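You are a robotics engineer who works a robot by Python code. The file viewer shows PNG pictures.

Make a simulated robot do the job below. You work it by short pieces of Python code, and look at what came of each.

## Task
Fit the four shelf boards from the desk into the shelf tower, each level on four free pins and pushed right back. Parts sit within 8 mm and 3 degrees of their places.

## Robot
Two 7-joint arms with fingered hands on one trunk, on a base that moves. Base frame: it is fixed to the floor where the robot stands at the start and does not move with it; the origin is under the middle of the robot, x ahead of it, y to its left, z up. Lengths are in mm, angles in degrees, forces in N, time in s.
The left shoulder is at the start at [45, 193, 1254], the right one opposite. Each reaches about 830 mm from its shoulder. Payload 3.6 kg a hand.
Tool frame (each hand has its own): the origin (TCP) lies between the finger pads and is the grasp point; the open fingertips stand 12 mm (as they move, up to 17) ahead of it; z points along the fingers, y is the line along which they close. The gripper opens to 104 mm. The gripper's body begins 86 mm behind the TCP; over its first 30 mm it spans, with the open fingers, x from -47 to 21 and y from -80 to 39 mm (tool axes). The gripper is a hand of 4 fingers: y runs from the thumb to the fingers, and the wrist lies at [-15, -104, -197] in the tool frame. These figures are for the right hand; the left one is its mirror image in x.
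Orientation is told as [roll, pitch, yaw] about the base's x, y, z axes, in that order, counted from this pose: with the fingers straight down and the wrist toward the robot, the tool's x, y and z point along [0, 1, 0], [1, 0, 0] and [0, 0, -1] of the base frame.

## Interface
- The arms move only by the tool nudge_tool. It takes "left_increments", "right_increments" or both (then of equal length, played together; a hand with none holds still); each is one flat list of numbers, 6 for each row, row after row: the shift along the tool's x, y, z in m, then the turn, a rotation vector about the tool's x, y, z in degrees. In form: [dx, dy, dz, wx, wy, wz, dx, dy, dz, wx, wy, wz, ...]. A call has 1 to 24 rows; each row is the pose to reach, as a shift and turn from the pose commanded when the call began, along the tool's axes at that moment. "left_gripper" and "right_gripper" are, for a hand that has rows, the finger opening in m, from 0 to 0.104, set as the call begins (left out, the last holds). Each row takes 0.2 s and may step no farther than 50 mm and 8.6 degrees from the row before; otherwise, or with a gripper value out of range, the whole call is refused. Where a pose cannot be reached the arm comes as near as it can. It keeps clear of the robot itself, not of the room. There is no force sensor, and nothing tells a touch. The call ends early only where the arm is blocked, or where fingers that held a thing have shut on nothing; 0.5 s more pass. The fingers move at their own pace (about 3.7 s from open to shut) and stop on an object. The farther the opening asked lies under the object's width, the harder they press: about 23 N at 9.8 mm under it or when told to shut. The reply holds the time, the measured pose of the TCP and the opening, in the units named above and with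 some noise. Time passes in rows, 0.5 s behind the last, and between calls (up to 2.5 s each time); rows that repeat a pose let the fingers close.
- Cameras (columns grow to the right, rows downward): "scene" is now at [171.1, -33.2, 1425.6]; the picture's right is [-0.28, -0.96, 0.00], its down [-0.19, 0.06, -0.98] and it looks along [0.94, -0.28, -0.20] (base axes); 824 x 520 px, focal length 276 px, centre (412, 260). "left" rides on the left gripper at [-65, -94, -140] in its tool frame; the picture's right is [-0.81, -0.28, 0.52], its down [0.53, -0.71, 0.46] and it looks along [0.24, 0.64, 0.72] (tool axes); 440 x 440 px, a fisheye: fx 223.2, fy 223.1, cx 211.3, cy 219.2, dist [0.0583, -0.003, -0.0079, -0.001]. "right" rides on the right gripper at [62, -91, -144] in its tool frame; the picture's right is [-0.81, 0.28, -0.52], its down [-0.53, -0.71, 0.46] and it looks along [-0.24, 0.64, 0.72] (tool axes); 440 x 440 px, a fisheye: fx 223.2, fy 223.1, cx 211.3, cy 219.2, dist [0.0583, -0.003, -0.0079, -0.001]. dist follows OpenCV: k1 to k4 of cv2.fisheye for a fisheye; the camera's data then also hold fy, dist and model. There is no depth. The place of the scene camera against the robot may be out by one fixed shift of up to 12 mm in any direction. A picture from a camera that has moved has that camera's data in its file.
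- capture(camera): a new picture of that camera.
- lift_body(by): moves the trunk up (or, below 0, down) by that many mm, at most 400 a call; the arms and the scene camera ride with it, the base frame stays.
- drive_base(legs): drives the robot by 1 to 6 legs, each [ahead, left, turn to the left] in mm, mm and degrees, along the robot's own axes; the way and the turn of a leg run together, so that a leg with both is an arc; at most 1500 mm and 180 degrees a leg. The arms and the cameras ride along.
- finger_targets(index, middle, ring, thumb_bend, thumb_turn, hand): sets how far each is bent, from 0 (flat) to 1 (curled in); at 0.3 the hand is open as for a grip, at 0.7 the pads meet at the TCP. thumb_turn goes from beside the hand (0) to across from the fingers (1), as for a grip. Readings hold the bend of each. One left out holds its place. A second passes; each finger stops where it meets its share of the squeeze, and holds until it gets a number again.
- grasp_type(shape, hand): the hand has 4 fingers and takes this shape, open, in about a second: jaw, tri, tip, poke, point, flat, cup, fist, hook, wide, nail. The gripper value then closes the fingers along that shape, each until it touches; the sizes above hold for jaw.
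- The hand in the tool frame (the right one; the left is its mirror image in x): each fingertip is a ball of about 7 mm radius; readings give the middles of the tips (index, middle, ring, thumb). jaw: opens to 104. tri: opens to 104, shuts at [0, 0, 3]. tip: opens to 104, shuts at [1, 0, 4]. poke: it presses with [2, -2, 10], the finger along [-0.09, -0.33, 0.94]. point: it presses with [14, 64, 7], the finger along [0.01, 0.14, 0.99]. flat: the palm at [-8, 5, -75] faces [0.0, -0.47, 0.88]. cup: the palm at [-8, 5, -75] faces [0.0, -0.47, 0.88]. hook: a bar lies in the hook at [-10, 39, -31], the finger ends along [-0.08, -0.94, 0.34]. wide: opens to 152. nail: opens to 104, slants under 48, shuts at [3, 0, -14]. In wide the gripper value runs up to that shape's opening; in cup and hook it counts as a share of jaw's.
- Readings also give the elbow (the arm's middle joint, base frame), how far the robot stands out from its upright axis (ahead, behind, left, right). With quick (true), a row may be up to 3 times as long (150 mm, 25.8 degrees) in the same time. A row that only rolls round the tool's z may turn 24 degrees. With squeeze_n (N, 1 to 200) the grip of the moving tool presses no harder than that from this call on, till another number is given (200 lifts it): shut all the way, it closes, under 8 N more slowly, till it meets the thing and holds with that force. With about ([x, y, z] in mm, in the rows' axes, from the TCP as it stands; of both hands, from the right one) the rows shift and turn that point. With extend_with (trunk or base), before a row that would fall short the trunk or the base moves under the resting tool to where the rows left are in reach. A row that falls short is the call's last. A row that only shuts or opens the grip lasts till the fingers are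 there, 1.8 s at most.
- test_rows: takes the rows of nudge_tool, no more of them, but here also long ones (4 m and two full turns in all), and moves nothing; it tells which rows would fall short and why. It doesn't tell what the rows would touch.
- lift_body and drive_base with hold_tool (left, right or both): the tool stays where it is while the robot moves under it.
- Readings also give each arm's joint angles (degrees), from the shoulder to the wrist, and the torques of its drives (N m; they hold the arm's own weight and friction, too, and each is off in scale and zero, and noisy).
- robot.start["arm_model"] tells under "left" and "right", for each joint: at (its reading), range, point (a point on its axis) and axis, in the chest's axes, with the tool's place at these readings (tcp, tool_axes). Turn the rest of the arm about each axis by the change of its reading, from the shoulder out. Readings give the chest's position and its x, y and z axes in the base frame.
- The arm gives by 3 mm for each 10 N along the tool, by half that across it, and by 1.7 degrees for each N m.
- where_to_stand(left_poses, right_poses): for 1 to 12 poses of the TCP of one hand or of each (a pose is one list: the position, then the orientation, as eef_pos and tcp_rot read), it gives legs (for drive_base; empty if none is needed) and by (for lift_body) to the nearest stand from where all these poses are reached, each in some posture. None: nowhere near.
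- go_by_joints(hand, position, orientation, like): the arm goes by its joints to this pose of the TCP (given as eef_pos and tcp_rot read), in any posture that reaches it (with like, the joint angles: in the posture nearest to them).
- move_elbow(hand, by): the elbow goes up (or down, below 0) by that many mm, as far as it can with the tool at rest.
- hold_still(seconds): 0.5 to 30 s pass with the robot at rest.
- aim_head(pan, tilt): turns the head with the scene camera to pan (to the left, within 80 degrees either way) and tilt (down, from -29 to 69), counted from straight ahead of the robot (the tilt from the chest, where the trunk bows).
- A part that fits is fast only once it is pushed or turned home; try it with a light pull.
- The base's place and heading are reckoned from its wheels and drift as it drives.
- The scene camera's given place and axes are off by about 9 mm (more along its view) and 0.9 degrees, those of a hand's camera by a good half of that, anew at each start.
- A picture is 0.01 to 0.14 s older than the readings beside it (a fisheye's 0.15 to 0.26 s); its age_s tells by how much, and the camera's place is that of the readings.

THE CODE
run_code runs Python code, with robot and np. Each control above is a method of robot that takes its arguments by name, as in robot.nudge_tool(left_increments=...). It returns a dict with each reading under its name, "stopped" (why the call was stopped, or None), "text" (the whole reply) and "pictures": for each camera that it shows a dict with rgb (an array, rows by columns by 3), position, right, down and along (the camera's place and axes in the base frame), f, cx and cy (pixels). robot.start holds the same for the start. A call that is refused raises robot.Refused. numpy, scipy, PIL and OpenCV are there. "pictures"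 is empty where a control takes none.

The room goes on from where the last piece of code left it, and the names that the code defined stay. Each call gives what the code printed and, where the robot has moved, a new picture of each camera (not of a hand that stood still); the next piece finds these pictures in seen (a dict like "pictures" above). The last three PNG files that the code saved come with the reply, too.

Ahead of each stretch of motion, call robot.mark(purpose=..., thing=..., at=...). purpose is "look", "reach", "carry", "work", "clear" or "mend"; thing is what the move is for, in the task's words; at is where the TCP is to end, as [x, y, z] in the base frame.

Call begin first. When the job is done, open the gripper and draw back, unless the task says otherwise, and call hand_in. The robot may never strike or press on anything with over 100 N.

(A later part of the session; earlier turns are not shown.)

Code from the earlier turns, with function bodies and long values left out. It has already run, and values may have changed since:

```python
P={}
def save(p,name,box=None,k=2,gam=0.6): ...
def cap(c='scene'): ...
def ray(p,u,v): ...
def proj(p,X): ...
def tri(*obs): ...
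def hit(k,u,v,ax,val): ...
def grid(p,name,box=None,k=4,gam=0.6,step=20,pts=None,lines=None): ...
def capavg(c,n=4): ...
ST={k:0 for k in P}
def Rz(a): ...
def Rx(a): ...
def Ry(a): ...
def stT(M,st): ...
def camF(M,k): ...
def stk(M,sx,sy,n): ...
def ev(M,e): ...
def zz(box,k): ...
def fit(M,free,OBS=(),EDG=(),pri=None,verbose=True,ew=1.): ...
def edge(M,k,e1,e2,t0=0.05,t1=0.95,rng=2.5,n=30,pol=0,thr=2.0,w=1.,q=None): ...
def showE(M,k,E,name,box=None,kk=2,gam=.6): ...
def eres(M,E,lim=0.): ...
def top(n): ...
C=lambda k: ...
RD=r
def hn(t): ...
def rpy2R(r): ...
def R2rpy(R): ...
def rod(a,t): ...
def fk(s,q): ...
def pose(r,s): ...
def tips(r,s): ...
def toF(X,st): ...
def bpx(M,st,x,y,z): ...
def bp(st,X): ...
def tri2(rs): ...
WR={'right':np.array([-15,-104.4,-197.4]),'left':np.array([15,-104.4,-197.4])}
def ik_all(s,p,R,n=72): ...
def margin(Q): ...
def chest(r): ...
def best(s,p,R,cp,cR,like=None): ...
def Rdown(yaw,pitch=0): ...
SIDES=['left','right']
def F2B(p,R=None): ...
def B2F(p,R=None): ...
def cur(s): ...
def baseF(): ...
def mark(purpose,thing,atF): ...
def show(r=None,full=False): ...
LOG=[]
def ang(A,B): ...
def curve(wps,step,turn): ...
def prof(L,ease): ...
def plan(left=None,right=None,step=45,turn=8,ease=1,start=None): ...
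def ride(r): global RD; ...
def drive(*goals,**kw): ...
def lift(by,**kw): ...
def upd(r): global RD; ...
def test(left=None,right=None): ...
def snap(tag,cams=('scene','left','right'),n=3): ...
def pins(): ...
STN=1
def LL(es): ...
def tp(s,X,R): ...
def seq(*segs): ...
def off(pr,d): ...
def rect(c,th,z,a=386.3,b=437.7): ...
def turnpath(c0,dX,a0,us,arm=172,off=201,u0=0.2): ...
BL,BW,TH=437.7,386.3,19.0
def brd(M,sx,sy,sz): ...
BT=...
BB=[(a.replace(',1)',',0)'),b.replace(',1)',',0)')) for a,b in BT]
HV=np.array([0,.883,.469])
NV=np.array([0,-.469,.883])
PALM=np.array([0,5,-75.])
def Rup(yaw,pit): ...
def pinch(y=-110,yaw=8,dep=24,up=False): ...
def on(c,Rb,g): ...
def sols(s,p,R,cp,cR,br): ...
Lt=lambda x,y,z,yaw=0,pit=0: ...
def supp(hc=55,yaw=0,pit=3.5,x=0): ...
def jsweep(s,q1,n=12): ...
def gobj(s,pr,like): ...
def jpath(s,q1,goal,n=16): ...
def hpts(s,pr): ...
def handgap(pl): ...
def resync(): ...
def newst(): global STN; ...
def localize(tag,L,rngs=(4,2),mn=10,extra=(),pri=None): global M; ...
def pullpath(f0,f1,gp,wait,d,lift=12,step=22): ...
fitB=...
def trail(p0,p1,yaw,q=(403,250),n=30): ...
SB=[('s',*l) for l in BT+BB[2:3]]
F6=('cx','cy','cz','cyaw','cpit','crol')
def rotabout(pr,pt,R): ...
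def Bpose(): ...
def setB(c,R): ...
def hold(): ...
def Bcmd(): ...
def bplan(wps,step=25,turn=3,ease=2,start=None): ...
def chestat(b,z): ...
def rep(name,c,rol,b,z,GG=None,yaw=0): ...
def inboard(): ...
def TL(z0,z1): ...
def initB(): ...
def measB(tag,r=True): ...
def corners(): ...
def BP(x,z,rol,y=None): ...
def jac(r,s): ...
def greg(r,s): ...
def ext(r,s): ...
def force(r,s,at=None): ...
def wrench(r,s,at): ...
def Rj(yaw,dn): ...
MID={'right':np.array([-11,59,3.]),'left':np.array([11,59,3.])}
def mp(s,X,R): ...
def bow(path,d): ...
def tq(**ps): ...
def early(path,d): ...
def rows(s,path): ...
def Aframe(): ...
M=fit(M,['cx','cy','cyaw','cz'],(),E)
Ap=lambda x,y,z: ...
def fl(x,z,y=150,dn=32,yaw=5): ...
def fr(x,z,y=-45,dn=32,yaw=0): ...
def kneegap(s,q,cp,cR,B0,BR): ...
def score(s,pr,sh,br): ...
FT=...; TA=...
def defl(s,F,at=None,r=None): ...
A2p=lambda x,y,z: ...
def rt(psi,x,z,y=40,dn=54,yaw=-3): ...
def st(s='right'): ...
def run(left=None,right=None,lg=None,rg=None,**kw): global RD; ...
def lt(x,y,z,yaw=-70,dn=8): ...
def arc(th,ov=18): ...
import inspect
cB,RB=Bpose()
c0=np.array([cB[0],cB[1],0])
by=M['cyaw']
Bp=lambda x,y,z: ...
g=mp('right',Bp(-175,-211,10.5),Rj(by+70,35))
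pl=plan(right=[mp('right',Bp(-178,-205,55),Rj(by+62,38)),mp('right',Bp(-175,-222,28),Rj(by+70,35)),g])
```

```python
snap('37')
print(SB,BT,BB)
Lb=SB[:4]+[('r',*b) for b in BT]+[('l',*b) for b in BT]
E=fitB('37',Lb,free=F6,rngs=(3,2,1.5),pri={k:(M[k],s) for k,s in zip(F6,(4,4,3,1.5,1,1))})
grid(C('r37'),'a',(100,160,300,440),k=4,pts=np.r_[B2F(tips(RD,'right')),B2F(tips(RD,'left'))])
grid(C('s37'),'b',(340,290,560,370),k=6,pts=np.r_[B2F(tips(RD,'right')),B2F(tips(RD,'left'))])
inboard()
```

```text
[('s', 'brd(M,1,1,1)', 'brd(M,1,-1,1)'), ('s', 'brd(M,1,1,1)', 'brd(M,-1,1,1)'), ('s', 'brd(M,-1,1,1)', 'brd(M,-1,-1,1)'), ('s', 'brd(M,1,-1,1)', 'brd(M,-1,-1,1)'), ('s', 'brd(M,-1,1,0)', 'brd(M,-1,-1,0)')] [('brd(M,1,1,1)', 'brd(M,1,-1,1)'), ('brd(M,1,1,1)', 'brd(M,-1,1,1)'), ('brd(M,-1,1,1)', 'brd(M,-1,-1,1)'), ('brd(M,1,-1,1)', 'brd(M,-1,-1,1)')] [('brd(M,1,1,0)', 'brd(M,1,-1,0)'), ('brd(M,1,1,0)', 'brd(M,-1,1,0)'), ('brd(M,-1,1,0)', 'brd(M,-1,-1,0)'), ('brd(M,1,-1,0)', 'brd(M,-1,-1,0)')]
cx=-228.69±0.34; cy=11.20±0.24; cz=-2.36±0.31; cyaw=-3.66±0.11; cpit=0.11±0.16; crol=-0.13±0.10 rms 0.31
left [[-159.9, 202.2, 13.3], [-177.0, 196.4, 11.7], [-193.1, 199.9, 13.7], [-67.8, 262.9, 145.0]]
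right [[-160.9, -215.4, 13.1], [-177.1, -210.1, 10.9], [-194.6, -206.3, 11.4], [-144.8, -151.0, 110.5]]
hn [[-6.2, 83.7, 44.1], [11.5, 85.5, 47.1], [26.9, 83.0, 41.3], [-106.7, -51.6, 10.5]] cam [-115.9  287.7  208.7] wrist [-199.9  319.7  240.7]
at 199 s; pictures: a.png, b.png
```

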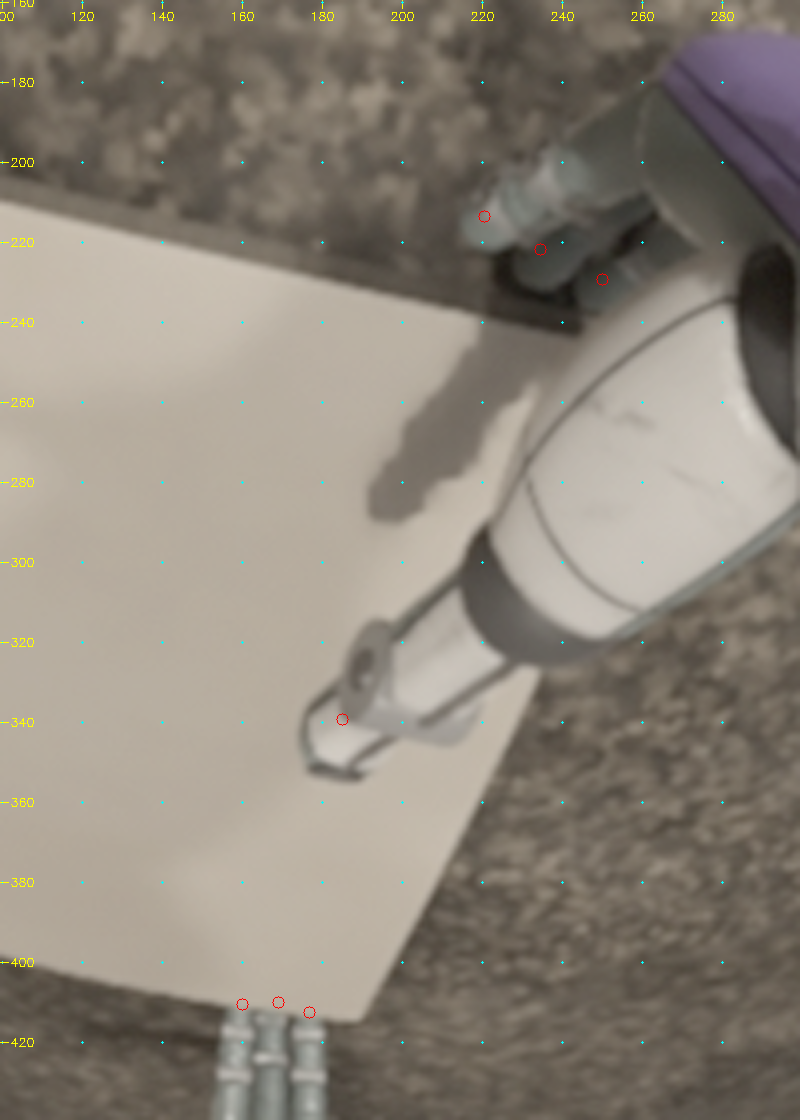

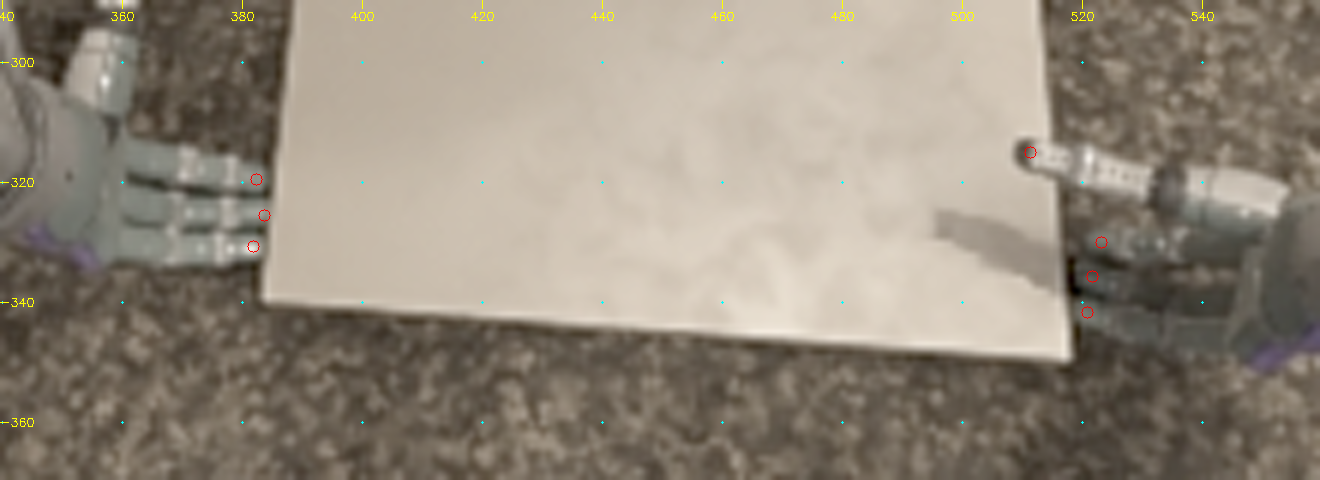

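```python
import linecache
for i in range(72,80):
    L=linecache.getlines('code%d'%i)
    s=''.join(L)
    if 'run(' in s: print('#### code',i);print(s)
for r in LOG[-16:]:
    tp_=B2F(tips(r,'right'))
    print(r['t'],(r['stopped'] or '')[:22],'tipR',tp_[1].round(0),'bend',r['right_bend'][:3],'F',force(r,'right',tp_[1]),'tipL',B2F(tips(r,'left'))[1].round(0))
```

```text
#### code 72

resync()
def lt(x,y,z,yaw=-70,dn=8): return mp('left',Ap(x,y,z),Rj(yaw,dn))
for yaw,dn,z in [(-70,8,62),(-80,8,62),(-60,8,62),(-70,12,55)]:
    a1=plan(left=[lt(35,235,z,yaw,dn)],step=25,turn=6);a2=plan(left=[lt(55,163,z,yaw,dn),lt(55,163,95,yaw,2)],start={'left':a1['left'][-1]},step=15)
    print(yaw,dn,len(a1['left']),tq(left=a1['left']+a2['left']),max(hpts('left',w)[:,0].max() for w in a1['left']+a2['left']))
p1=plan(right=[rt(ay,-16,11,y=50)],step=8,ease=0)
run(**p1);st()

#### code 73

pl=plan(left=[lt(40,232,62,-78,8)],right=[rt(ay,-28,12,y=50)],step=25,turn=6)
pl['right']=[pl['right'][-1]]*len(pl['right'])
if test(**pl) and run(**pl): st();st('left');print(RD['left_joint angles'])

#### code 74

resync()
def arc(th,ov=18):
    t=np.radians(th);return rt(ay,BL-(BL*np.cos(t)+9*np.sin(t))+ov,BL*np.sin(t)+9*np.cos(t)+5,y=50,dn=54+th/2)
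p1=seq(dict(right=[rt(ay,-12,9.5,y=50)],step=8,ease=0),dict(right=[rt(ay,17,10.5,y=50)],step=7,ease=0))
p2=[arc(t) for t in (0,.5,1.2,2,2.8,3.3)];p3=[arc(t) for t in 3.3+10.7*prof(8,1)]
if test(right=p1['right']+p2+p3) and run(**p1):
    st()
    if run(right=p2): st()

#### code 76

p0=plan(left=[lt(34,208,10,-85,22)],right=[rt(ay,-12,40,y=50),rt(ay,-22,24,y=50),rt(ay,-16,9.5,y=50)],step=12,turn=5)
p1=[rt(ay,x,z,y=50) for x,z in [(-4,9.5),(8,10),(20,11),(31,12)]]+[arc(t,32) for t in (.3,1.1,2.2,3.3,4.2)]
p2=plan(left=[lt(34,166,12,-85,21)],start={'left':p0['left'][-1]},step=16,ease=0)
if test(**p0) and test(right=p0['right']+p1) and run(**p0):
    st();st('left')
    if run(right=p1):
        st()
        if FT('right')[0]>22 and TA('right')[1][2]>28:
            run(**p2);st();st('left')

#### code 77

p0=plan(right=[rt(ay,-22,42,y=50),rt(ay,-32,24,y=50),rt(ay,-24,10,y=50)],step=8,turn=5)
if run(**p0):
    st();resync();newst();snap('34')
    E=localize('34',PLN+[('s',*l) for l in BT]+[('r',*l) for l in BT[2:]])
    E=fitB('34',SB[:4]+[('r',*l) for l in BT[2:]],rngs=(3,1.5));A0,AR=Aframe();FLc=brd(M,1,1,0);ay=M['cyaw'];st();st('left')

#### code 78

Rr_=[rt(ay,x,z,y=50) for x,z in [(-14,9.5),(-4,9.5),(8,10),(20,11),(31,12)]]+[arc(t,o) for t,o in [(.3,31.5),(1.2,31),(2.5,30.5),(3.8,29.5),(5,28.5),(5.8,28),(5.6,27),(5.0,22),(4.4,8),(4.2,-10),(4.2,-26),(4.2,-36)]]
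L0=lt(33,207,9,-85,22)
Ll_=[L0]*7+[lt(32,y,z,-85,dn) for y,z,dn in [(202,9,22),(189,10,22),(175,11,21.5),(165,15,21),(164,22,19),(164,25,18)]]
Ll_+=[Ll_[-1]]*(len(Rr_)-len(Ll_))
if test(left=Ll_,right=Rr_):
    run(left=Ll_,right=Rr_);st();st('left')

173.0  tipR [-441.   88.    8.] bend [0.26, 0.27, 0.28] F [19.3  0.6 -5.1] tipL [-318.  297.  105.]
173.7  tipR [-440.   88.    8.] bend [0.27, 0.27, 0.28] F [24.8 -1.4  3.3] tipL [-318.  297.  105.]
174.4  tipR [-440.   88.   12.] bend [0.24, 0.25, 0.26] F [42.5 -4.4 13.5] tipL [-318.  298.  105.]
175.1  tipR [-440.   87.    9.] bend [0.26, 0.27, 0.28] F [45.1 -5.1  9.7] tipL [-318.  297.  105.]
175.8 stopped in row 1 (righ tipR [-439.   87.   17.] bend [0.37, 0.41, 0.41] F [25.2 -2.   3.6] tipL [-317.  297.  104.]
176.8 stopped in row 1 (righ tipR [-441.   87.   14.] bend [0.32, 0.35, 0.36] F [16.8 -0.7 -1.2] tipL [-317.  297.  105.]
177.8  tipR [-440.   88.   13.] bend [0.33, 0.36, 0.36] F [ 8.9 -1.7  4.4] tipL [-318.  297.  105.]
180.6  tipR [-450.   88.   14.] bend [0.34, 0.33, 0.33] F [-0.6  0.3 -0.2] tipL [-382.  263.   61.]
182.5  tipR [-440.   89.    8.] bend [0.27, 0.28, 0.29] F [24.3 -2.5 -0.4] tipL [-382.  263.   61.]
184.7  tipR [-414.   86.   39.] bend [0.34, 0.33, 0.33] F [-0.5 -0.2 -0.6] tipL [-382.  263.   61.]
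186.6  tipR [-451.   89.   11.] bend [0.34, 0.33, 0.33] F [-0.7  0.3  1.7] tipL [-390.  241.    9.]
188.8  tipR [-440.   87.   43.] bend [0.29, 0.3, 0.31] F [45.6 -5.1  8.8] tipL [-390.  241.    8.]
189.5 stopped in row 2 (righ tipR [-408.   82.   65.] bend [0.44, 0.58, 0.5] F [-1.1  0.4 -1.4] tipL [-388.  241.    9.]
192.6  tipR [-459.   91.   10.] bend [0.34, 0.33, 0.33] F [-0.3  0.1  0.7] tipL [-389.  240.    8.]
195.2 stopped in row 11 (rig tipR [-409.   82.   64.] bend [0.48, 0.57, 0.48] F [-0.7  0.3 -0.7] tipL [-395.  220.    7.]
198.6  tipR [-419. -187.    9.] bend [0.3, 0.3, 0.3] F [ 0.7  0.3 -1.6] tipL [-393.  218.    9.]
at 199 s; pictures: none, as the robot has not moved
```

```python
M.update(cz=0,cpit=0,crol=0)
E=fitB('37',SB[:4]+[('r',*BT[3])],rngs=(2,1.5))
ay=M['cyaw'];FLc=brd(M,1,1,0);sh=Rz(ay)@np.array([11.5-FLc[0],0,0]);FLc=FLc+sh
A0,AR=Aframe();A0=A0+sh;print(sh,FLc,TA('left'),TA('right'))
xl,yl,zl=TA('left')[1]
p0=seq(dict(right=[rt(ay,10,24,y=-222,dn=37,yaw=62),rt(ay,-40,27,y=-190,dn=40,yaw=50),rt(ay,-48,25,y=-50,dn=49,yaw=15),rt(ay,-40,13,y=42,dn=54,yaw=-3),rt(ay,-28,10,y=50)],step=35,turn=7))['right']
p0+=[rt(ay,x,z,y=50) for x,z in [(-16,9.5),(-4,9.5),(8,10),(19,10.5)]]
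Rr_=[rt(ay,32.5,13,y=50)]+[arc(t,o) for t,o in [(1.3,32.5),(3.5,31),(4.8,28),(5.0,18),(4.6,2),(4.2,-18),(4.0,-36)]]
Lc=cur('left');d0=Lc[0]-lt(xl,yl,zl,-85,22)[0]
Ll_=[Lc,Lc,off(Lc,AR@[0,-5,0])]+[lt(xl,y,z,-85,dn) for y,z,dn in [(160,11,21.5),(150,21,15),(149,32,8),(149,35,6),(149,35,6)]]
print(d0,len(p0),tq(right=p0+Rr_),tq(left=Ll_))
mark('mend','shelf board',Ll_[-1][0])
if tq(right=p0+Rr_)=='ok' and tq(left=Ll_)=='ok' and run(right=p0):
    st();st('left')
    if 17<FT('right')[0]<36:
        run(left=Ll_,right=Rr_);st();st('left')
```

```text
cx=-230.22±0.59; cy=10.99±0.29; cyaw=-3.65±0.15 rms 0.21
[10.992 -0.702  0.   ] [ 11.478 189.105   0.   ] [[49.5, 202.5, 10.7], [32.4, 196.7, 9.2], [16.3, 200.3, 11.2], [141.9, 263.5, 142.1]] [[48.4, -215.0, 11.5], [32.2, -209.7, 9.4], [14.7, -205.9, 9.9], [64.8, -150.4, 108.7]]
[-1.967  1.306  0.872] 17 ok [('left', 5, 'the arm is stretched; short by 12.0 mm and 7.0 degrees')]
at 199 s; pictures: scene
```

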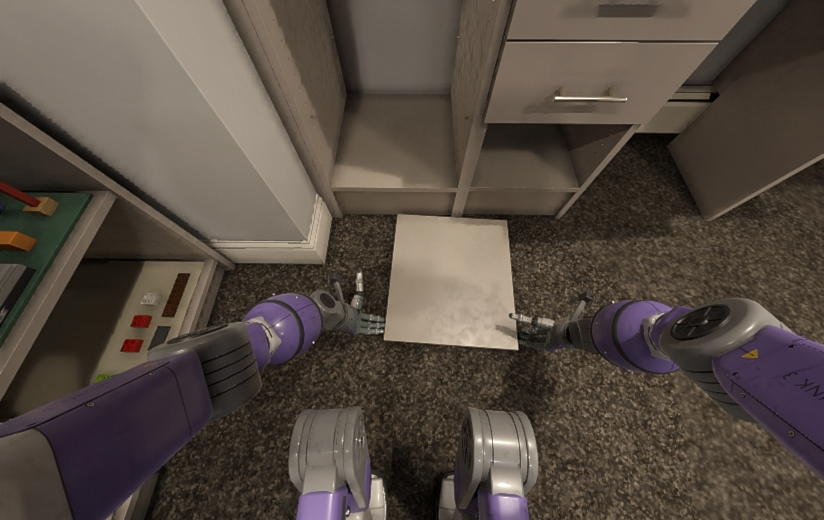

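```python
Ll_=[Lc,Lc,off(Lc,AR@[0,-5,0])]+[lt(xl-2,y,z,-85,dn) for y,z,dn in [(160,11.5,22),(150,22,19),(149,33,15.5),(149,41,12.5),(149,44,11.5)]]
print(tq(right=p0+Rr_),tq(left=Ll_))
mark('mend','shelf board',Ll_[-1][0])
if tq(right=p0+Rr_)=='ok' and tq(left=Ll_)=='ok' and run(right=p0):
    st();st('left')
    if 17<FT('right')[0]<36:
        run(left=Ll_,right=Rr_);st();st('left')
```

```text
ok ok
t 202.4 err [-18.1  -0.2  -0.9] [-0.2  2.1 -0.3] tau [18.5  1.8  4.5  0.7 -3.6  4.1 -0.2] F [24.2  0.1 -0.7] tips [[-7.6, 32.0, 10.4], [-9.1, 48.1, 7.4], [-9.0, 65.1, 11.0], [97.6, 32.5, 78.2]] [0.24, 0.25, 0.25, 0.27, 0.97]
t 202.4 err [ 2.3 -1.8  0.2] [ 0.3 -0.2 -0.3] tau [-2.5 -3.9 -0.1  2.1  0.6 -0.9  0. ] F [-0.9 -5.5 -0.1] tips [[49.7, 198.7, 11.1], [34.1, 194.2, 9.9], [15.5, 196.5, 9.8], [142.1, 260.0, 142.4]] [0.31, 0.3, 0.3, 0.0, 0.06]
t 204.7 err [-1.6 -0.2 -0.3] [-0.2 -0.8 -0.2] tau [-0.3  0.2 -0.2  0.3  0.   0.   0.1] F [-0.1  0.1 -0.1] tips [[-34.3, 33.5, 44.9], [-27.1, 50.9, 46.7], [-34.7, 66.5, 46.5], [59.9, 33.7, 111.8]] [0.33, 0.37, 0.32, 0.34, 0.97]
t 204.7 err [-0.9 -1.9 -2.4] [0.2 0.1 0.2] tau [ 4.3 -3.4  1.4  4.3  1.4 -0.7  0. ] F [ 2.7 -3.1 10.2] tips [[43.4, 153.7, 36.3], [29.2, 146.0, 39.9], [10.8, 147.2, 41.1], [135.3, 234.2, 162.6]] [0.25, 0.29, 0.29, 0.0, 0.06]
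at 205 s; pictures: scene, right, left
```

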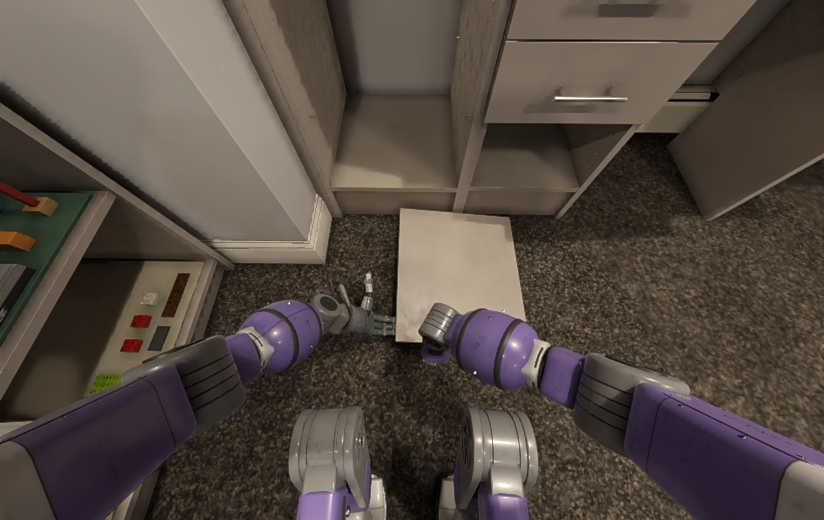

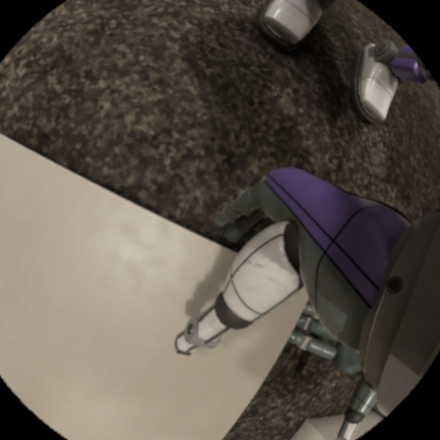

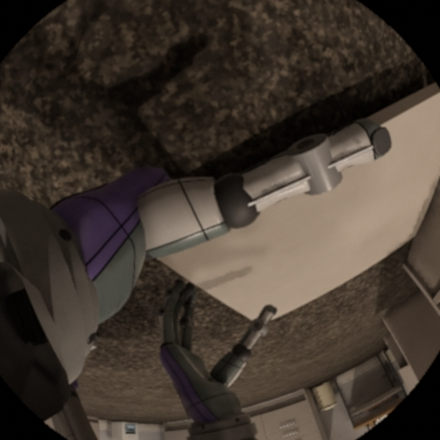

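```python
snap('38')
q=C('s38')
pts=[hit(q,400,209,2,70),hit(q,511,216,2,19),hit(q,396.5,341,2,70)]
print(np.round(pts,1))
M.update(cx=-222,cy=-8,cz=25,cyaw=-5,cpit=0,crol=7.5)
Lb=SB[:4]+[('r',*b) for b in BT[1:3]]+[('l',*b) for b in BT]
E=fitB('38',Lb,free=F6,rngs=(5,3,2,1.5),pri={k:(M[k],s) for k,s in zip(F6,(8,8,6,2,1,2))})
inboard();corners()
grid(q,'a',(340,190,560,380),k=5,pts=np.r_[B2F(tips(RD,'right')),B2F(tips(RD,'left'))],lines=LL(BT))
grid(C('r38'),'b',(0,100,440,440),k=3,pts=np.r_[B2F(tips(RD,'right')),B2F(tips(RD,'left'))],lines=LL(BT))
show()
```

```text
[[ -18.5  177.    70. ]
 [  -9.1 -211.4   19. ]
 [-446.5  175.1   70. ]]
cx=-229.14±0.21; cy=-15.63±0.54; cz=25.01±0.44; cyaw=1.07±0.11; cpit=0.50±0.11; crol=7.87±0.11 rms 0.49
left [[-151.9, 192.9, -16.6], [-166.7, 187.0, -12.3], [-185.0, 189.7, -11.6], [-54.8, 282.3, 99.4]]
right [[-239.3, 81.7, 6.6], [-230.7, 98.5, 6.2], [-237.0, 114.5, 3.8], [-146.0, 83.4, 74.8]]
hn [[-3.7, 88.1, 37.9], [11.5, 86.2, 44.1], [29.5, 84.0, 40.6], [-106.7, -51.6, 10.5]] cam [-101.9  329.9  149.5] wrist [-183.4  376.6  165.6]
gaps rear L/R 210.2 -205.4 front L/R 218.4 -213.6 | rear X [-13.7  -7. ] front X [-451.3 -444.6] | bottom z RL,RR,FL,FR [49.5 -3.4 53.4  0.5]
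t 204.7 stopped None base [-835.8  128.5    0.2] chest [-686.  129.  789.] bow 47.6 travel [0.0, 536.0] out [557.0, 289.0, 333.0, 318.0]
  left [-387.   161.2  100. ] err [-0.9 -1.9 -2.4] [0.2 0.1 0.2] w 160.8 bend [0.25, 0.29, 0.29, 0.0, 0.06] elbow [-561.  387.  490.] 
      q [67.2, 16.8, -68.7, 35.3, 120.5, -34.7, 58.9] tq [13.44, -0.59, 4.12, 7.15, 1.49, -0.93, -0.13]
  right [-425.9   59.8   79.7] err [-1.6 -0.2 -0.3] [-0.2 -0.8 -0.2] w 93.9 bend [0.33, 0.37, 0.32, 0.34, 0.97] elbow [-575. -114.  482.] 
      q [65.1, 14.4, -75.1, 63.5, 27.3, -57.7, -114.1] tq [6.31, -0.54, 2.3, 4.44, 0.01, -0.01, 0.03]
  ! left joints allow a turn about the tool's z of [40.0, -10.0]
  ! right joints allow a turn about the tool's z of [130.0, -60.0]
at 209 s; pictures: a.png, b.png
```

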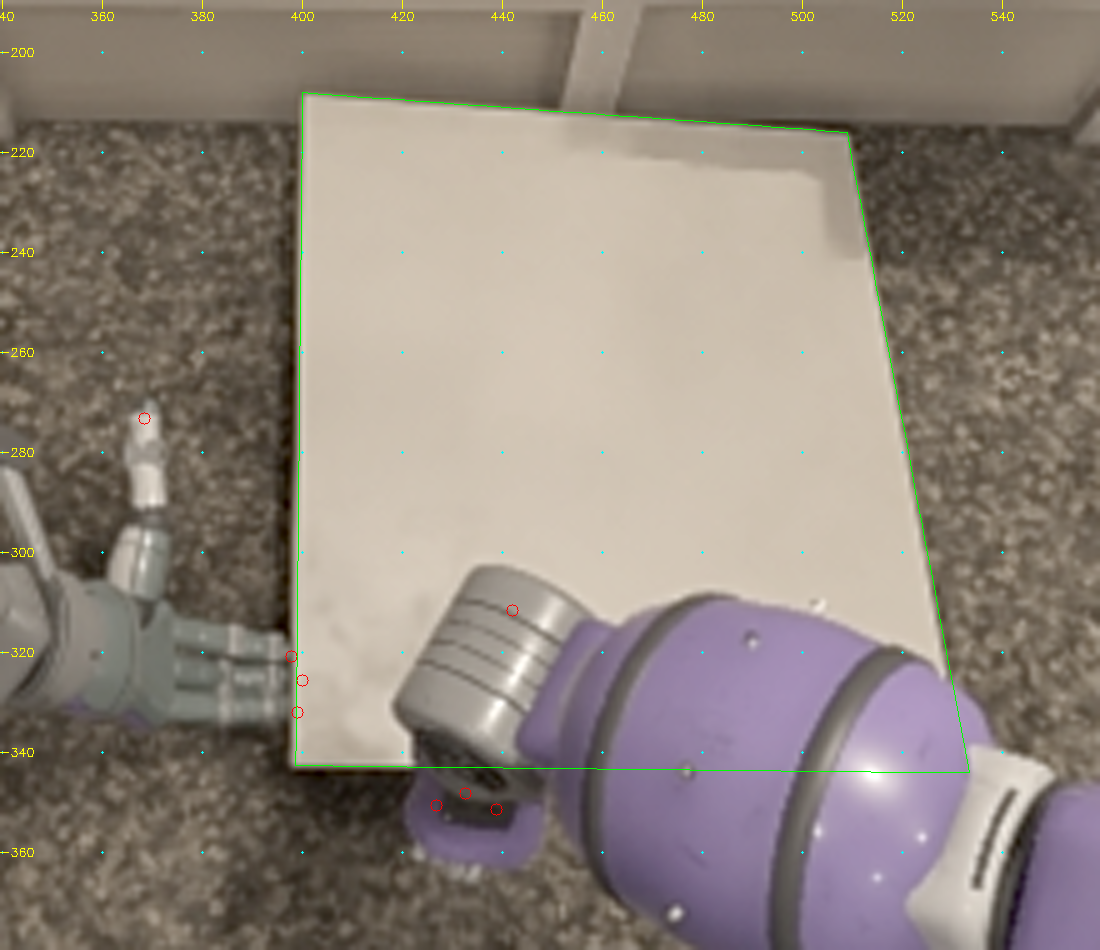

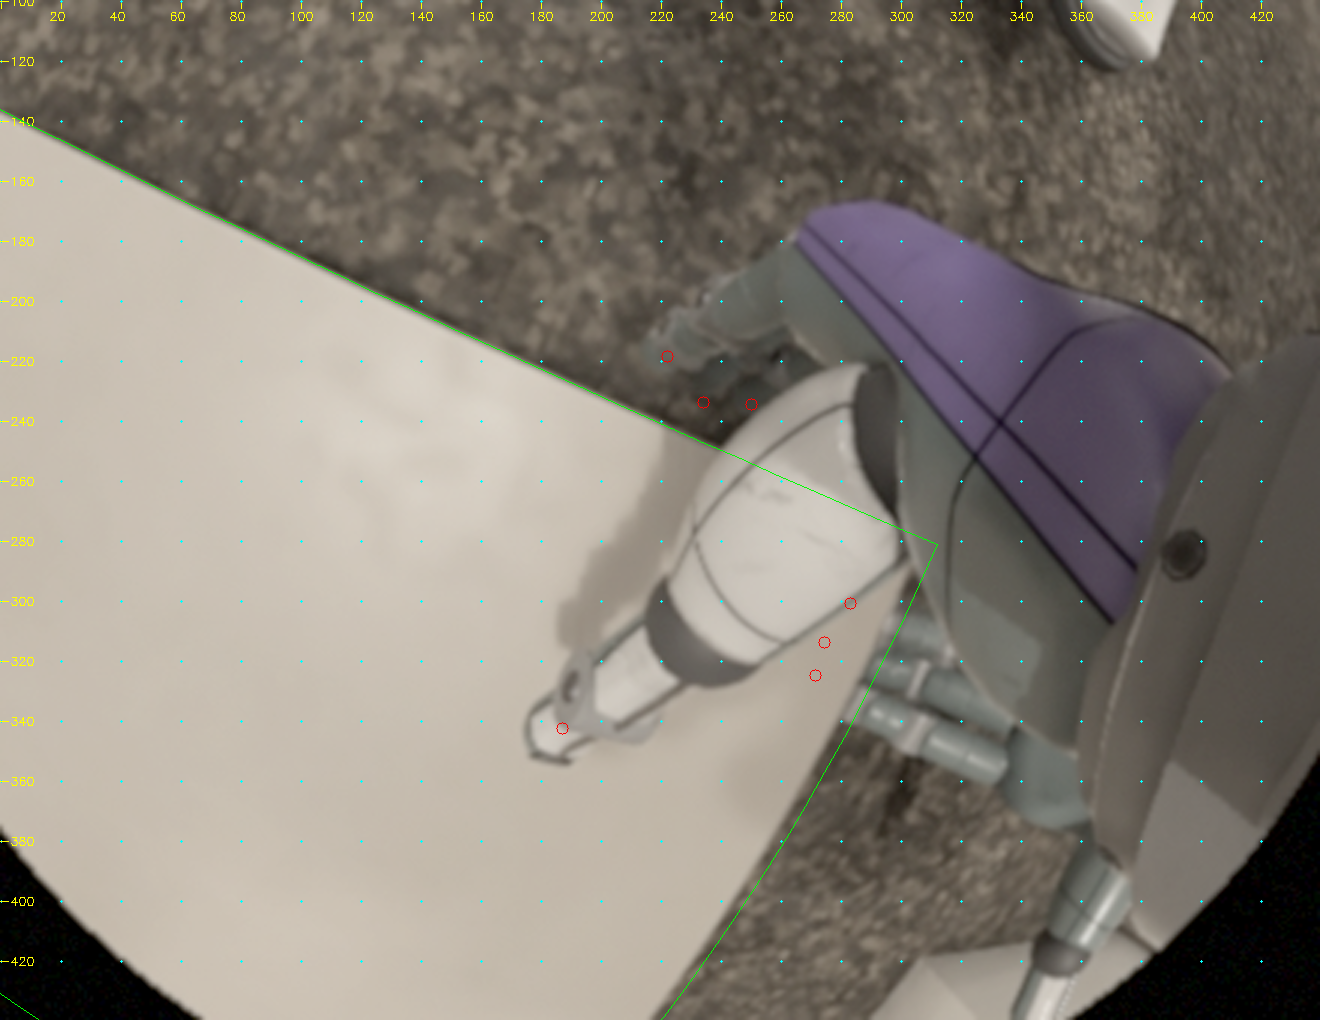

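```python
print(seen.keys(), RD['pictures'].keys())
src=seen if 'right' in seen else RD['pictures']
for c,box in (('right',(200,330,330,440)),('left',(150,240,300,335)),('scene',(385,220,415,310))):
    if c not in src: continue
    a=np.asarray(src[c]['rgb'],np.float32).mean(2);b=np.asarray(P[c[0]+'38']['rgb'],np.float32).mean(2)
    P[c[0]+'38a']=dict(P[c[0]+'38'],rgb=src[c]['rgb']);ST[c[0]+'38a']=STN
for k,l in (('r',BT[1]),('r',BT[2]),('l',BT[1]),('l',BT[2]),('s',BT[1]),('s',BT[3])):
    o=[]
    for t in ('38a','38'):
        e=edge(M,k+t,*l,rng=4)
        if e is None: o.append(None);continue
        q=camF(M,k+t);A_,B_=ev(M,l[0]),ev(M,l[1]);n=np.cross(A_-q['position'],B_-q['position']);n/=np.linalg.norm(n)
        o.append((len(e[3]),round(float(np.mean(e[3]@np.array([q['right']@n,q['down']@n,q['along']@n]))*q['f']),2)))
    print(k,l,o)
grid(C('r38a'),'a',(240,270,370,400),k=7);grid(C('r38'),'b',(240,270,370,400),k=7)
```

```text
dict_keys(['scene', 'right', 'left']) dict_keys([])
r ('brd(M,1,1,1)', 'brd(M,-1,1,1)') [(15, 2.37), (7, -2.91)]
r ('brd(M,-1,1,1)', 'brd(M,-1,-1,1)') [(24, -0.34), (25, 0.01)]
l ('brd(M,1,1,1)', 'brd(M,-1,1,1)') [(8, -0.93), (10, -0.33)]
l ('brd(M,-1,1,1)', 'brd(M,-1,-1,1)') [(18, -1.25), (22, -0.43)]
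s ('brd(M,1,1,1)', 'brd(M,-1,1,1)') [(30, 2.18), (30, 0.65)]
s ('brd(M,1,-1,1)', 'brd(M,-1,-1,1)') [(27, 1.34), (27, 0.17)]
at 209 s; pictures: a.png, b.png
```

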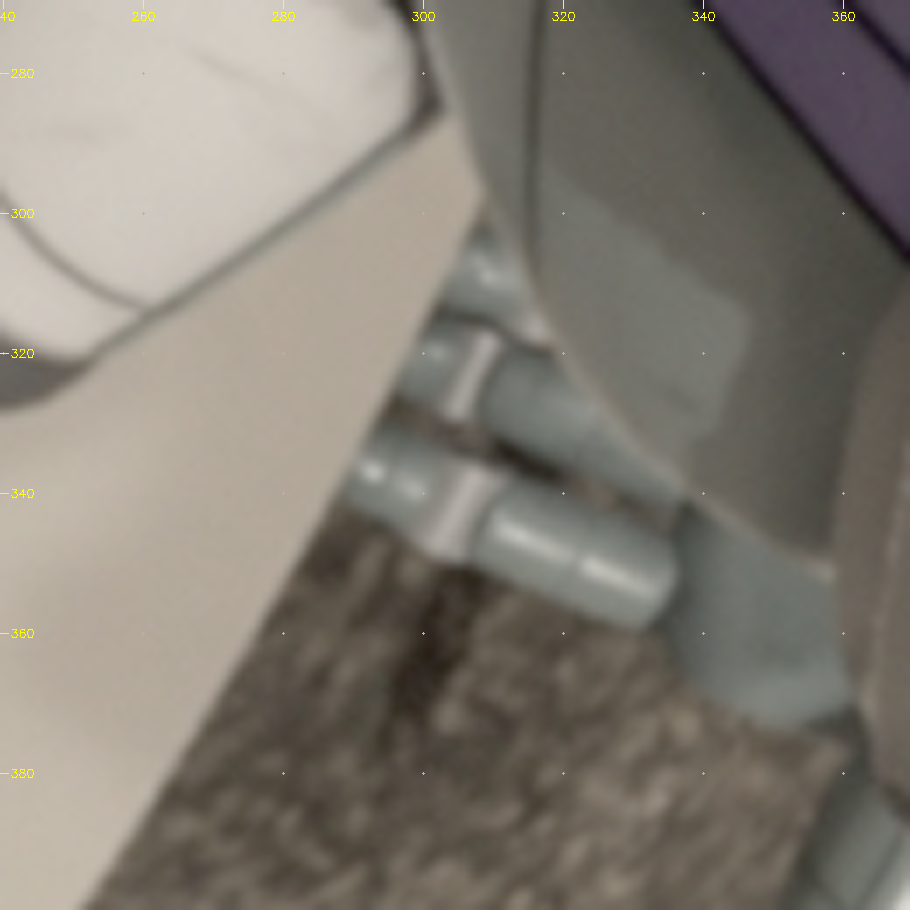

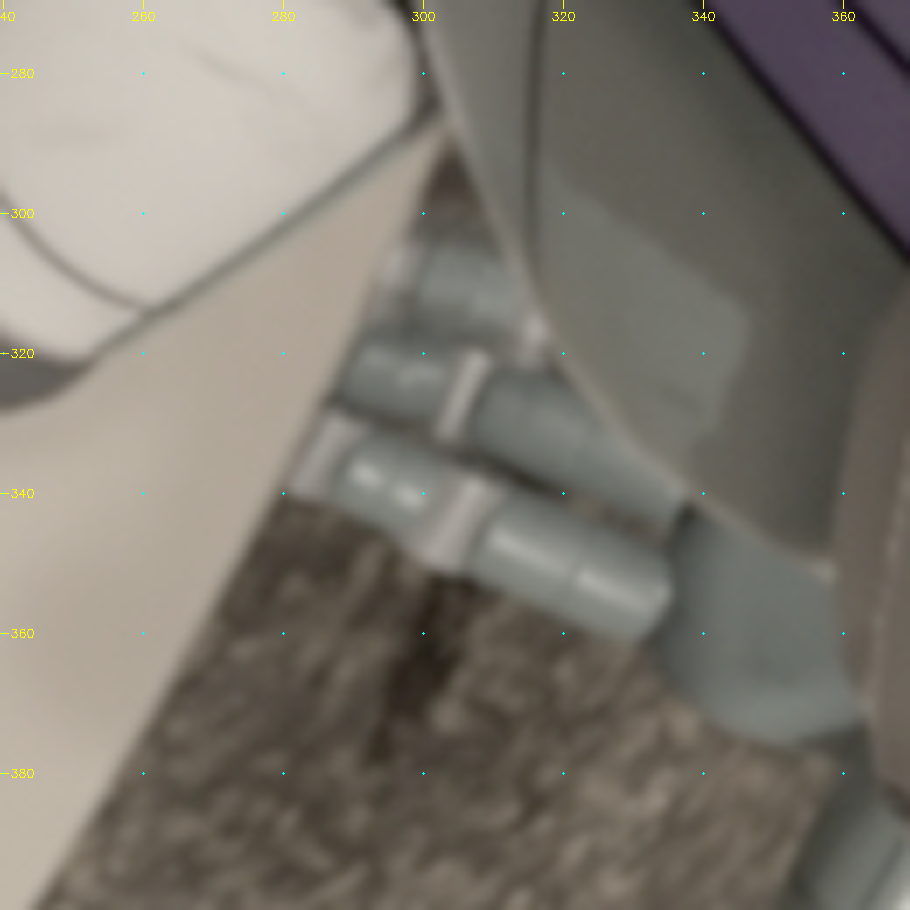

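```python
Rr_=[mp('right',X,Rj(yw,dn)) for X,yw,dn in [((-468,52,21),-6,49.5),((-453,14,10.5),-4,42.5),((-430,-24,10),-2,35.5),((-413,-47,10.5),0,29),((-404,-50,14),2,24)]]
Ll_=[lt(xl-2+dx,y,z,-85,dn) for dx,y,z,dn in [(0,147,51,9),(0,145,59,6),(1,144,65,4),(3,144,66,4),(4,144,66,4)]]
cp,cR=B2F(*chest(RD));ok=True
for s,W_ in (('right',Rr_),('left',Ll_)):
    pv=cur(s);q=np.array(RD[s+'_joint angles'])
    for w in W_:
        d,a=np.linalg.norm(w[0]-pv[0]),ang(w[1],pv[1]);pv=w;b=best(s,*w,cp,cR,like=q);print(s,round(d),round(a,1),b)
        ok&=d<49.5 and a<8.5 and b[0] is not None and b[0][3]>24
if ok: run(left=Ll_,right=Rr_);st();st('left')
```

```text
right 30 6.5 (array([  62.,   16.,  -75.,   61.,   19.,  -51., -111.]), 26)
right 38 7.3 (array([  61.,   20.,  -76.,   61.,   10.,  -44., -106.]), 30)
right 41 7.3 (array([  58.,   23.,  -72.,   62.,   -1.,  -38., -104.]), 33)
right 25 6.8 (array([ 57.,  25., -73.,  60., -13., -32., -95.]), 35)
right 8 5.4 (array([ 56.,  26., -73.,  59., -26., -30., -85.]), 36)
left 7 2.5 (array([ 66.,  17., -65.,  36., 121., -38.,  56.]), 27)
left 8 3.0 (array([ 66.,  18., -65.,  35., 126., -40.,  52.]), 28)
left 6 2.0 (array([ 67.,  18., -65.,  34., 129., -42.,  49.]), 28)
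left 2 0.0 (array([ 67.,  18., -65.,  34., 129., -42.,  49.]), 28)
left 1 0.0 (array([ 67.,  18., -65.,  34., 129., -42.,  49.]), 28)
STOPPED/SHORT stopped in row 5 (right hand): the arm was blocked; the commanded pose is now the measured one ['stopped in row 5 (right hand): the arm was blocked; the commanded pose is now the measured one']
t 214.3 stopped stopped in row 5 (right hand): the arm was blocked; the commanded pose is now the measured one base [-835.9  128.4    0.2] chest [-687.  129.  789.] bow 47.6 travel [0.0, 536.0] out [562.0, 289.0, 339.0, 392.0]
  left [-383.   162.   126.7] err [ 0.  -3.6  1.6] [-0.4 -0.4 -0.1] w 158.1 bend [0.35, 0.3, 0.29, 0.0, 0.06] elbow [-565.  391.  487.] 
      q [66.0, 17.1, -61.8, 33.8, 125.6, -42.9, 49.9] tq [9.18, 3.03, 2.42, 2.7, 0.4, -0.46, -0.06]
  right [-427.2  -49.3   62.3] err [-44.8  11.   -6.8] [1.  4.8 4. ] w 94.0 bend [0.35, 0.37, 0.33, 0.33, 0.97] elbow [-640. -185.  490.] 
      q [52.6, 28.7, -73.8, 64.7, -19.6, -30.1, -92.9] tq [8.84, 1.8, 4.35, 5.16, -1.2, 0.5, -0.13]
  ! left joints allow a turn about the tool's z of [40.0, -10.0]
  ! right joints allow a turn about the tool's z of [70.0, -40.0]
  ! stopped in row 5 (right hand) the arm was blocked; the commanded pose is now the measured one
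t 214.3 err [0. 0. 0.] [0. 0. 0.] tau [ 5.3 -1.5  2.5  1.9 -1.   0.4 -0. ] F [6.5 2.4 2.7] tips [[-3.6, -80.6, 16.2], [-7.1, -66.7, 16.2], [-15.6, -49.5, 13.1], [44.6, -69.2, 110.8]] [0.35, 0.37, 0.33, 0.33, 0.97]
t 214.3 err [0. 0. 0.] [0. 0. 0.] tau [ 0.  -0.1 -0.2 -0.2  0.2 -0.1  0.1] F [0.1 0.1 1.2] tips [[46.7, 140.8, 73.8], [35.4, 139.8, 67.4], [17.5, 140.0, 66.9], [137.9, 242.8, 178.4]] [0.35, 0.3, 0.29, 0.0, 0.06]
at 214 s; pictures: scene, right, left
```

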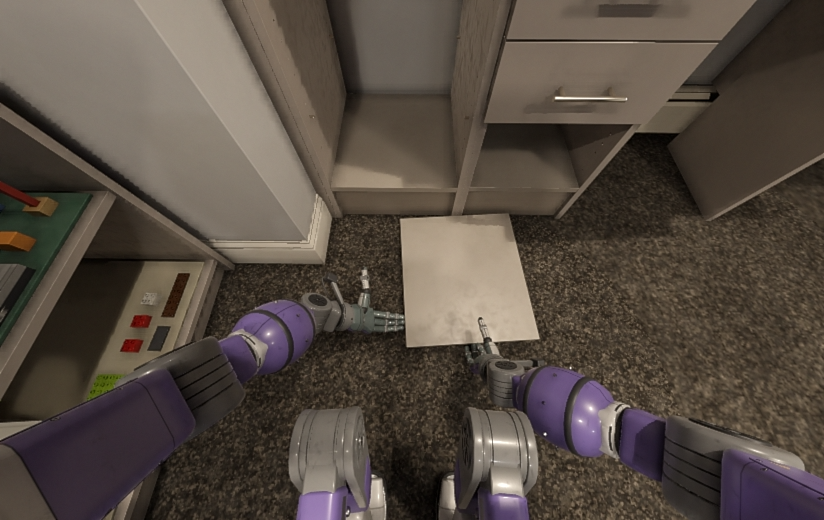

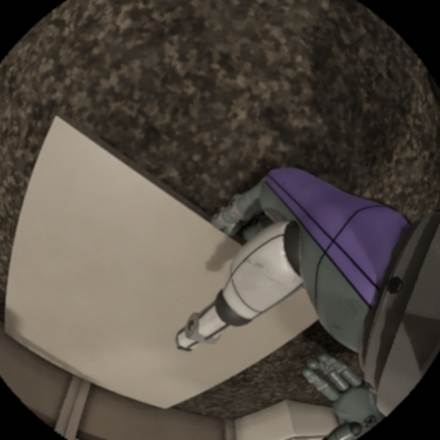

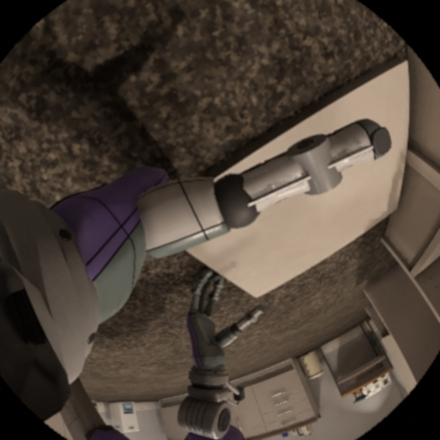

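```python
snap('39')
q=C('s39')
pts=np.array([hit(q,401,219,2,19),hit(q,509,214,2,19),hit(q,407,346,2,19),hit(q,538,338,2,19)]);print(pts.round(1))
c=pts.mean(0);d=(pts[0]+pts[1]-pts[2]-pts[3])
M.update(cx=c[0],cy=c[1],cz=0,cyaw=np.degrees(np.arctan2(d[1],d[0])),cpit=0,crol=0)
E=fitB('39',SB[:4]+[('r',*b) for b in BT],rngs=(4,2,1.5))
corners();inboard()
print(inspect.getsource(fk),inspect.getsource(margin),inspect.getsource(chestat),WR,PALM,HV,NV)
for r in LOG:
    if max(r['left_bend'][:3])<0.03: print(r['t'],r['left_bend'],hn(r['left_fingertips']).tolist())
```

```text
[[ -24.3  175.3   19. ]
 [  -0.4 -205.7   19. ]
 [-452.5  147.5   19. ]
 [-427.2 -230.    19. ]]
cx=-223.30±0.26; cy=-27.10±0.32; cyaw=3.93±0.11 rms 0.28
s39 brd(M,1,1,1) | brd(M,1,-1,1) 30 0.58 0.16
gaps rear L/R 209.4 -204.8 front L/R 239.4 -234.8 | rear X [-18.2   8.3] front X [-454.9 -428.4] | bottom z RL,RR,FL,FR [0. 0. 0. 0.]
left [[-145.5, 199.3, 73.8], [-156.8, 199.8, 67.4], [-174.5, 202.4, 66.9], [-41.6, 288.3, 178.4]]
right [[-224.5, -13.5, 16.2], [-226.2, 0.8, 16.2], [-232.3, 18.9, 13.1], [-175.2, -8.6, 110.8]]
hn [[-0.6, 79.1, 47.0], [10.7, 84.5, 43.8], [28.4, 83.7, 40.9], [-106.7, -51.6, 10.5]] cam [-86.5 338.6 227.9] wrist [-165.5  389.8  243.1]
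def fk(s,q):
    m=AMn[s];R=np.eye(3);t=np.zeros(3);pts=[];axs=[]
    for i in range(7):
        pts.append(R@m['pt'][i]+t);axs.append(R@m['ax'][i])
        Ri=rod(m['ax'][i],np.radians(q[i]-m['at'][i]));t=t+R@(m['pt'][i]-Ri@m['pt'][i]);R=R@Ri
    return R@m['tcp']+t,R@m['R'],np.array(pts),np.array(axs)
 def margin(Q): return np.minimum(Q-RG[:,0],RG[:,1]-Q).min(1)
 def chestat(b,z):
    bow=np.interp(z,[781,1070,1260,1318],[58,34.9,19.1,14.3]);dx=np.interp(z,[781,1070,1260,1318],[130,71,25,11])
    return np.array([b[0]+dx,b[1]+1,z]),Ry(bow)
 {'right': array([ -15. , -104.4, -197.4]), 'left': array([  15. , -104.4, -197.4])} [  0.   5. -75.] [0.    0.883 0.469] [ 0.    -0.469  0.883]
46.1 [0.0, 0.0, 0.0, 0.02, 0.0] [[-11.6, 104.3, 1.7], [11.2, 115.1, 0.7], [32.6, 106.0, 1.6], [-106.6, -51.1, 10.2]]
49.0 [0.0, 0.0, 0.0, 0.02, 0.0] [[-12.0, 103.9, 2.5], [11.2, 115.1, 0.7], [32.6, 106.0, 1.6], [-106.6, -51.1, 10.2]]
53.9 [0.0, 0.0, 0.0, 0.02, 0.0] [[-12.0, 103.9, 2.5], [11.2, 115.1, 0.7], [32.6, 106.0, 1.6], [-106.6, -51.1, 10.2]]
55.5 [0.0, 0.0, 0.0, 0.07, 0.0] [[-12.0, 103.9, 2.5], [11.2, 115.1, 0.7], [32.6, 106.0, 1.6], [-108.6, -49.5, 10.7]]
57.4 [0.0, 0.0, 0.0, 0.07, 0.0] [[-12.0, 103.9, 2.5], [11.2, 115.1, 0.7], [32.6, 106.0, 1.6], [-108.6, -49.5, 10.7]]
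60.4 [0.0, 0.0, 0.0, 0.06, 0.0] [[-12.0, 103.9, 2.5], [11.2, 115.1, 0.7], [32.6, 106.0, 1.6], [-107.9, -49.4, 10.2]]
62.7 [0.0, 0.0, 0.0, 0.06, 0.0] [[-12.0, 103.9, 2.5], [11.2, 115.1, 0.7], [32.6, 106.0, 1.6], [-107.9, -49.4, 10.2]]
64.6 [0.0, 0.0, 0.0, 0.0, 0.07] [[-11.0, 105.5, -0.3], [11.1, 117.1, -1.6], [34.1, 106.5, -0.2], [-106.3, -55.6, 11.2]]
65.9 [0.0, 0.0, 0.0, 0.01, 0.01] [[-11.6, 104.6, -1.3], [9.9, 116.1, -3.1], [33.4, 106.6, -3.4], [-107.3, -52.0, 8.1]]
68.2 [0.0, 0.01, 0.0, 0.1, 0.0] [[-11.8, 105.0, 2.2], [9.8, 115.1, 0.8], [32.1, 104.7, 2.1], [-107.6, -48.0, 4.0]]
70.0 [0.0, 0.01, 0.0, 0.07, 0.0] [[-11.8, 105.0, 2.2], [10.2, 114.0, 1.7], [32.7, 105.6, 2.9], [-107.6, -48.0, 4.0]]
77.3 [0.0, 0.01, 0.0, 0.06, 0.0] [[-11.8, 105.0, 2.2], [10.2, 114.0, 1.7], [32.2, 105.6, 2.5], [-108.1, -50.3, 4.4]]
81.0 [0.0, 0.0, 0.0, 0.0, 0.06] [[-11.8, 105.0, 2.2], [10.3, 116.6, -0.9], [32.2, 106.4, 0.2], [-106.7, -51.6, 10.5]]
at 214 s; pictures: none, as the robot has not moved
```

```python
cp,cR=B2F(*chest(RD));bF=baseF();BR=Rz(bF[2]);B0=np.r_[bF[:2],0]
cpl,cRl=BR.T@(cp-B0),BR.T@cR   # chest in base
by=M['cyaw'];FC=np.array([M['cx'],M['cy'],0])+Rz(by)@[BL/2+3,0,0]
def BT_(th,xf=0,zf=0,yaw=None,dy=0):
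    yaw=by if yaw is None else yaw
    R=Rz(yaw)@Ry(th);return FC+Rz(yaw)@[xf-TH*np.sin(np.radians(th)),dy,zf]-R@[BL/2,0,0],R
def nt(s,x,y,z,yaw,dn): return mp(s,FC+Rz(by)@np.array([-BL+x,y,z]),Rj(by+yaw,dn))
def sc2(s,pr,b):
    D=Rz(b[2]);Bn=np.r_[b[:2],0];c1=Bn+D@cpl;R1=D@cRl;Q=ik_all(s,R1.T@(pr[0]-c1),R1.T@pr[1],18)
    if len(Q)==0: return -99,None
    Q=Q[(Q[:,2]<10)&(Q[:,2]>-110)&(Q[:,1]>-10)&(Q[:,1]<75)&(margin(Q)>3)]
    if len(Q)==0: return -98,None
    sc=[min(kneegap(s,q,c1,R1,Bn,D)/2,margin(q[None])[0],q[3]-20,25) for q in Q];i=np.argmax(sc);return round(sc[i]),Q[i].round()
def keys(th,psi,phi,ly):
    gs=supp(82,phi,2);gp=pinch(-35,psi,33,True)
    K=[('right',nt('right',32,-40,12,0,54)),('left',nt('left',-18,135,10,ly,26)),('left',nt('left',42,115,12,ly,26)),('right',nt('right',33,-38,14,psi,24))]
    for t,xf,zf in [(th,0,0),(th-11,-12,65),(15,-30,230)]:
        K+=[('left',on(*BT_(t,xf,zf),gs)),('right',on(*BT_(t,xf,zf),gp))]
    return K
import itertools,time
t0=time.time();res=[]
for th in (37,40):
  for ly in (-10,-40):
    K=keys(th,25,-18,ly)
    for b in itertools.product((-860,-830,-800,-770),(-140,-100,-60,-20),(-12,0,12)):
        sc=[]
        for s,pr in K:
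            sc.append(sc2(s,pr,b)[0])
            if sc[-1]<-15: break
        res.append((min(sc),th,ly,b,sc))
res.sort(key=lambda r:-r[0]);print(time.time()-t0)
for r in res[:14]: print(r)
for r in [r for r in res if r[1]==37][:6]: print(r)
```

```text
0.7250313758850098
(-12, 40, -10, (-800, -60, 0), [16, -4, 0, -12, -3, 25, 4, 25, -2, 9])
(-12, 40, -40, (-800, -60, 0), [16, 18, 20, -12, -3, 25, 4, 25, -2, 9])
(-16, 37, -10, (-800, -20, 0), [24, -16])
(-16, 37, -10, (-770, -20, 0), [20, -16])
(-16, 37, -40, (-770, -20, 0), [20, -1, 2, -16])
(-16, 40, -10, (-800, -20, 0), [24, -16])
(-16, 40, -10, (-770, -20, 0), [20, -16])
(-16, 40, -40, (-770, -20, 0), [20, -1, 2, -16])
(-17, 37, -10, (-770, -20, -12), [13, -8, -6, -17])
(-17, 37, -40, (-770, -20, -12), [13, 14, 16, -17])
(-17, 40, -10, (-770, -20, -12), [13, -8, -6, -17])
(-17, 40, -40, (-770, -20, -12), [13, 14, 16, -17])
(-18, 37, -10, (-830, -20, 12), [25, -18])
(-18, 37, -10, (-770, -60, 12), [19, -18])
(-16, 37, -10, (-800, -20, 0), [24, -16])
(-16, 37, -10, (-770, -20, 0), [20, -16])
(-16, 37, -40, (-770, -20, 0), [20, -1, 2, -16])
(-17, 37, -10, (-770, -20, -12), [13, -8, -6, -17])
(-17, 37, -40, (-770, -20, -12), [13, 14, 16, -17])
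(-18, 37, -10, (-830, -20, 12), [25, -18])
at 214 s; pictures: none, as the robot has not moved
```

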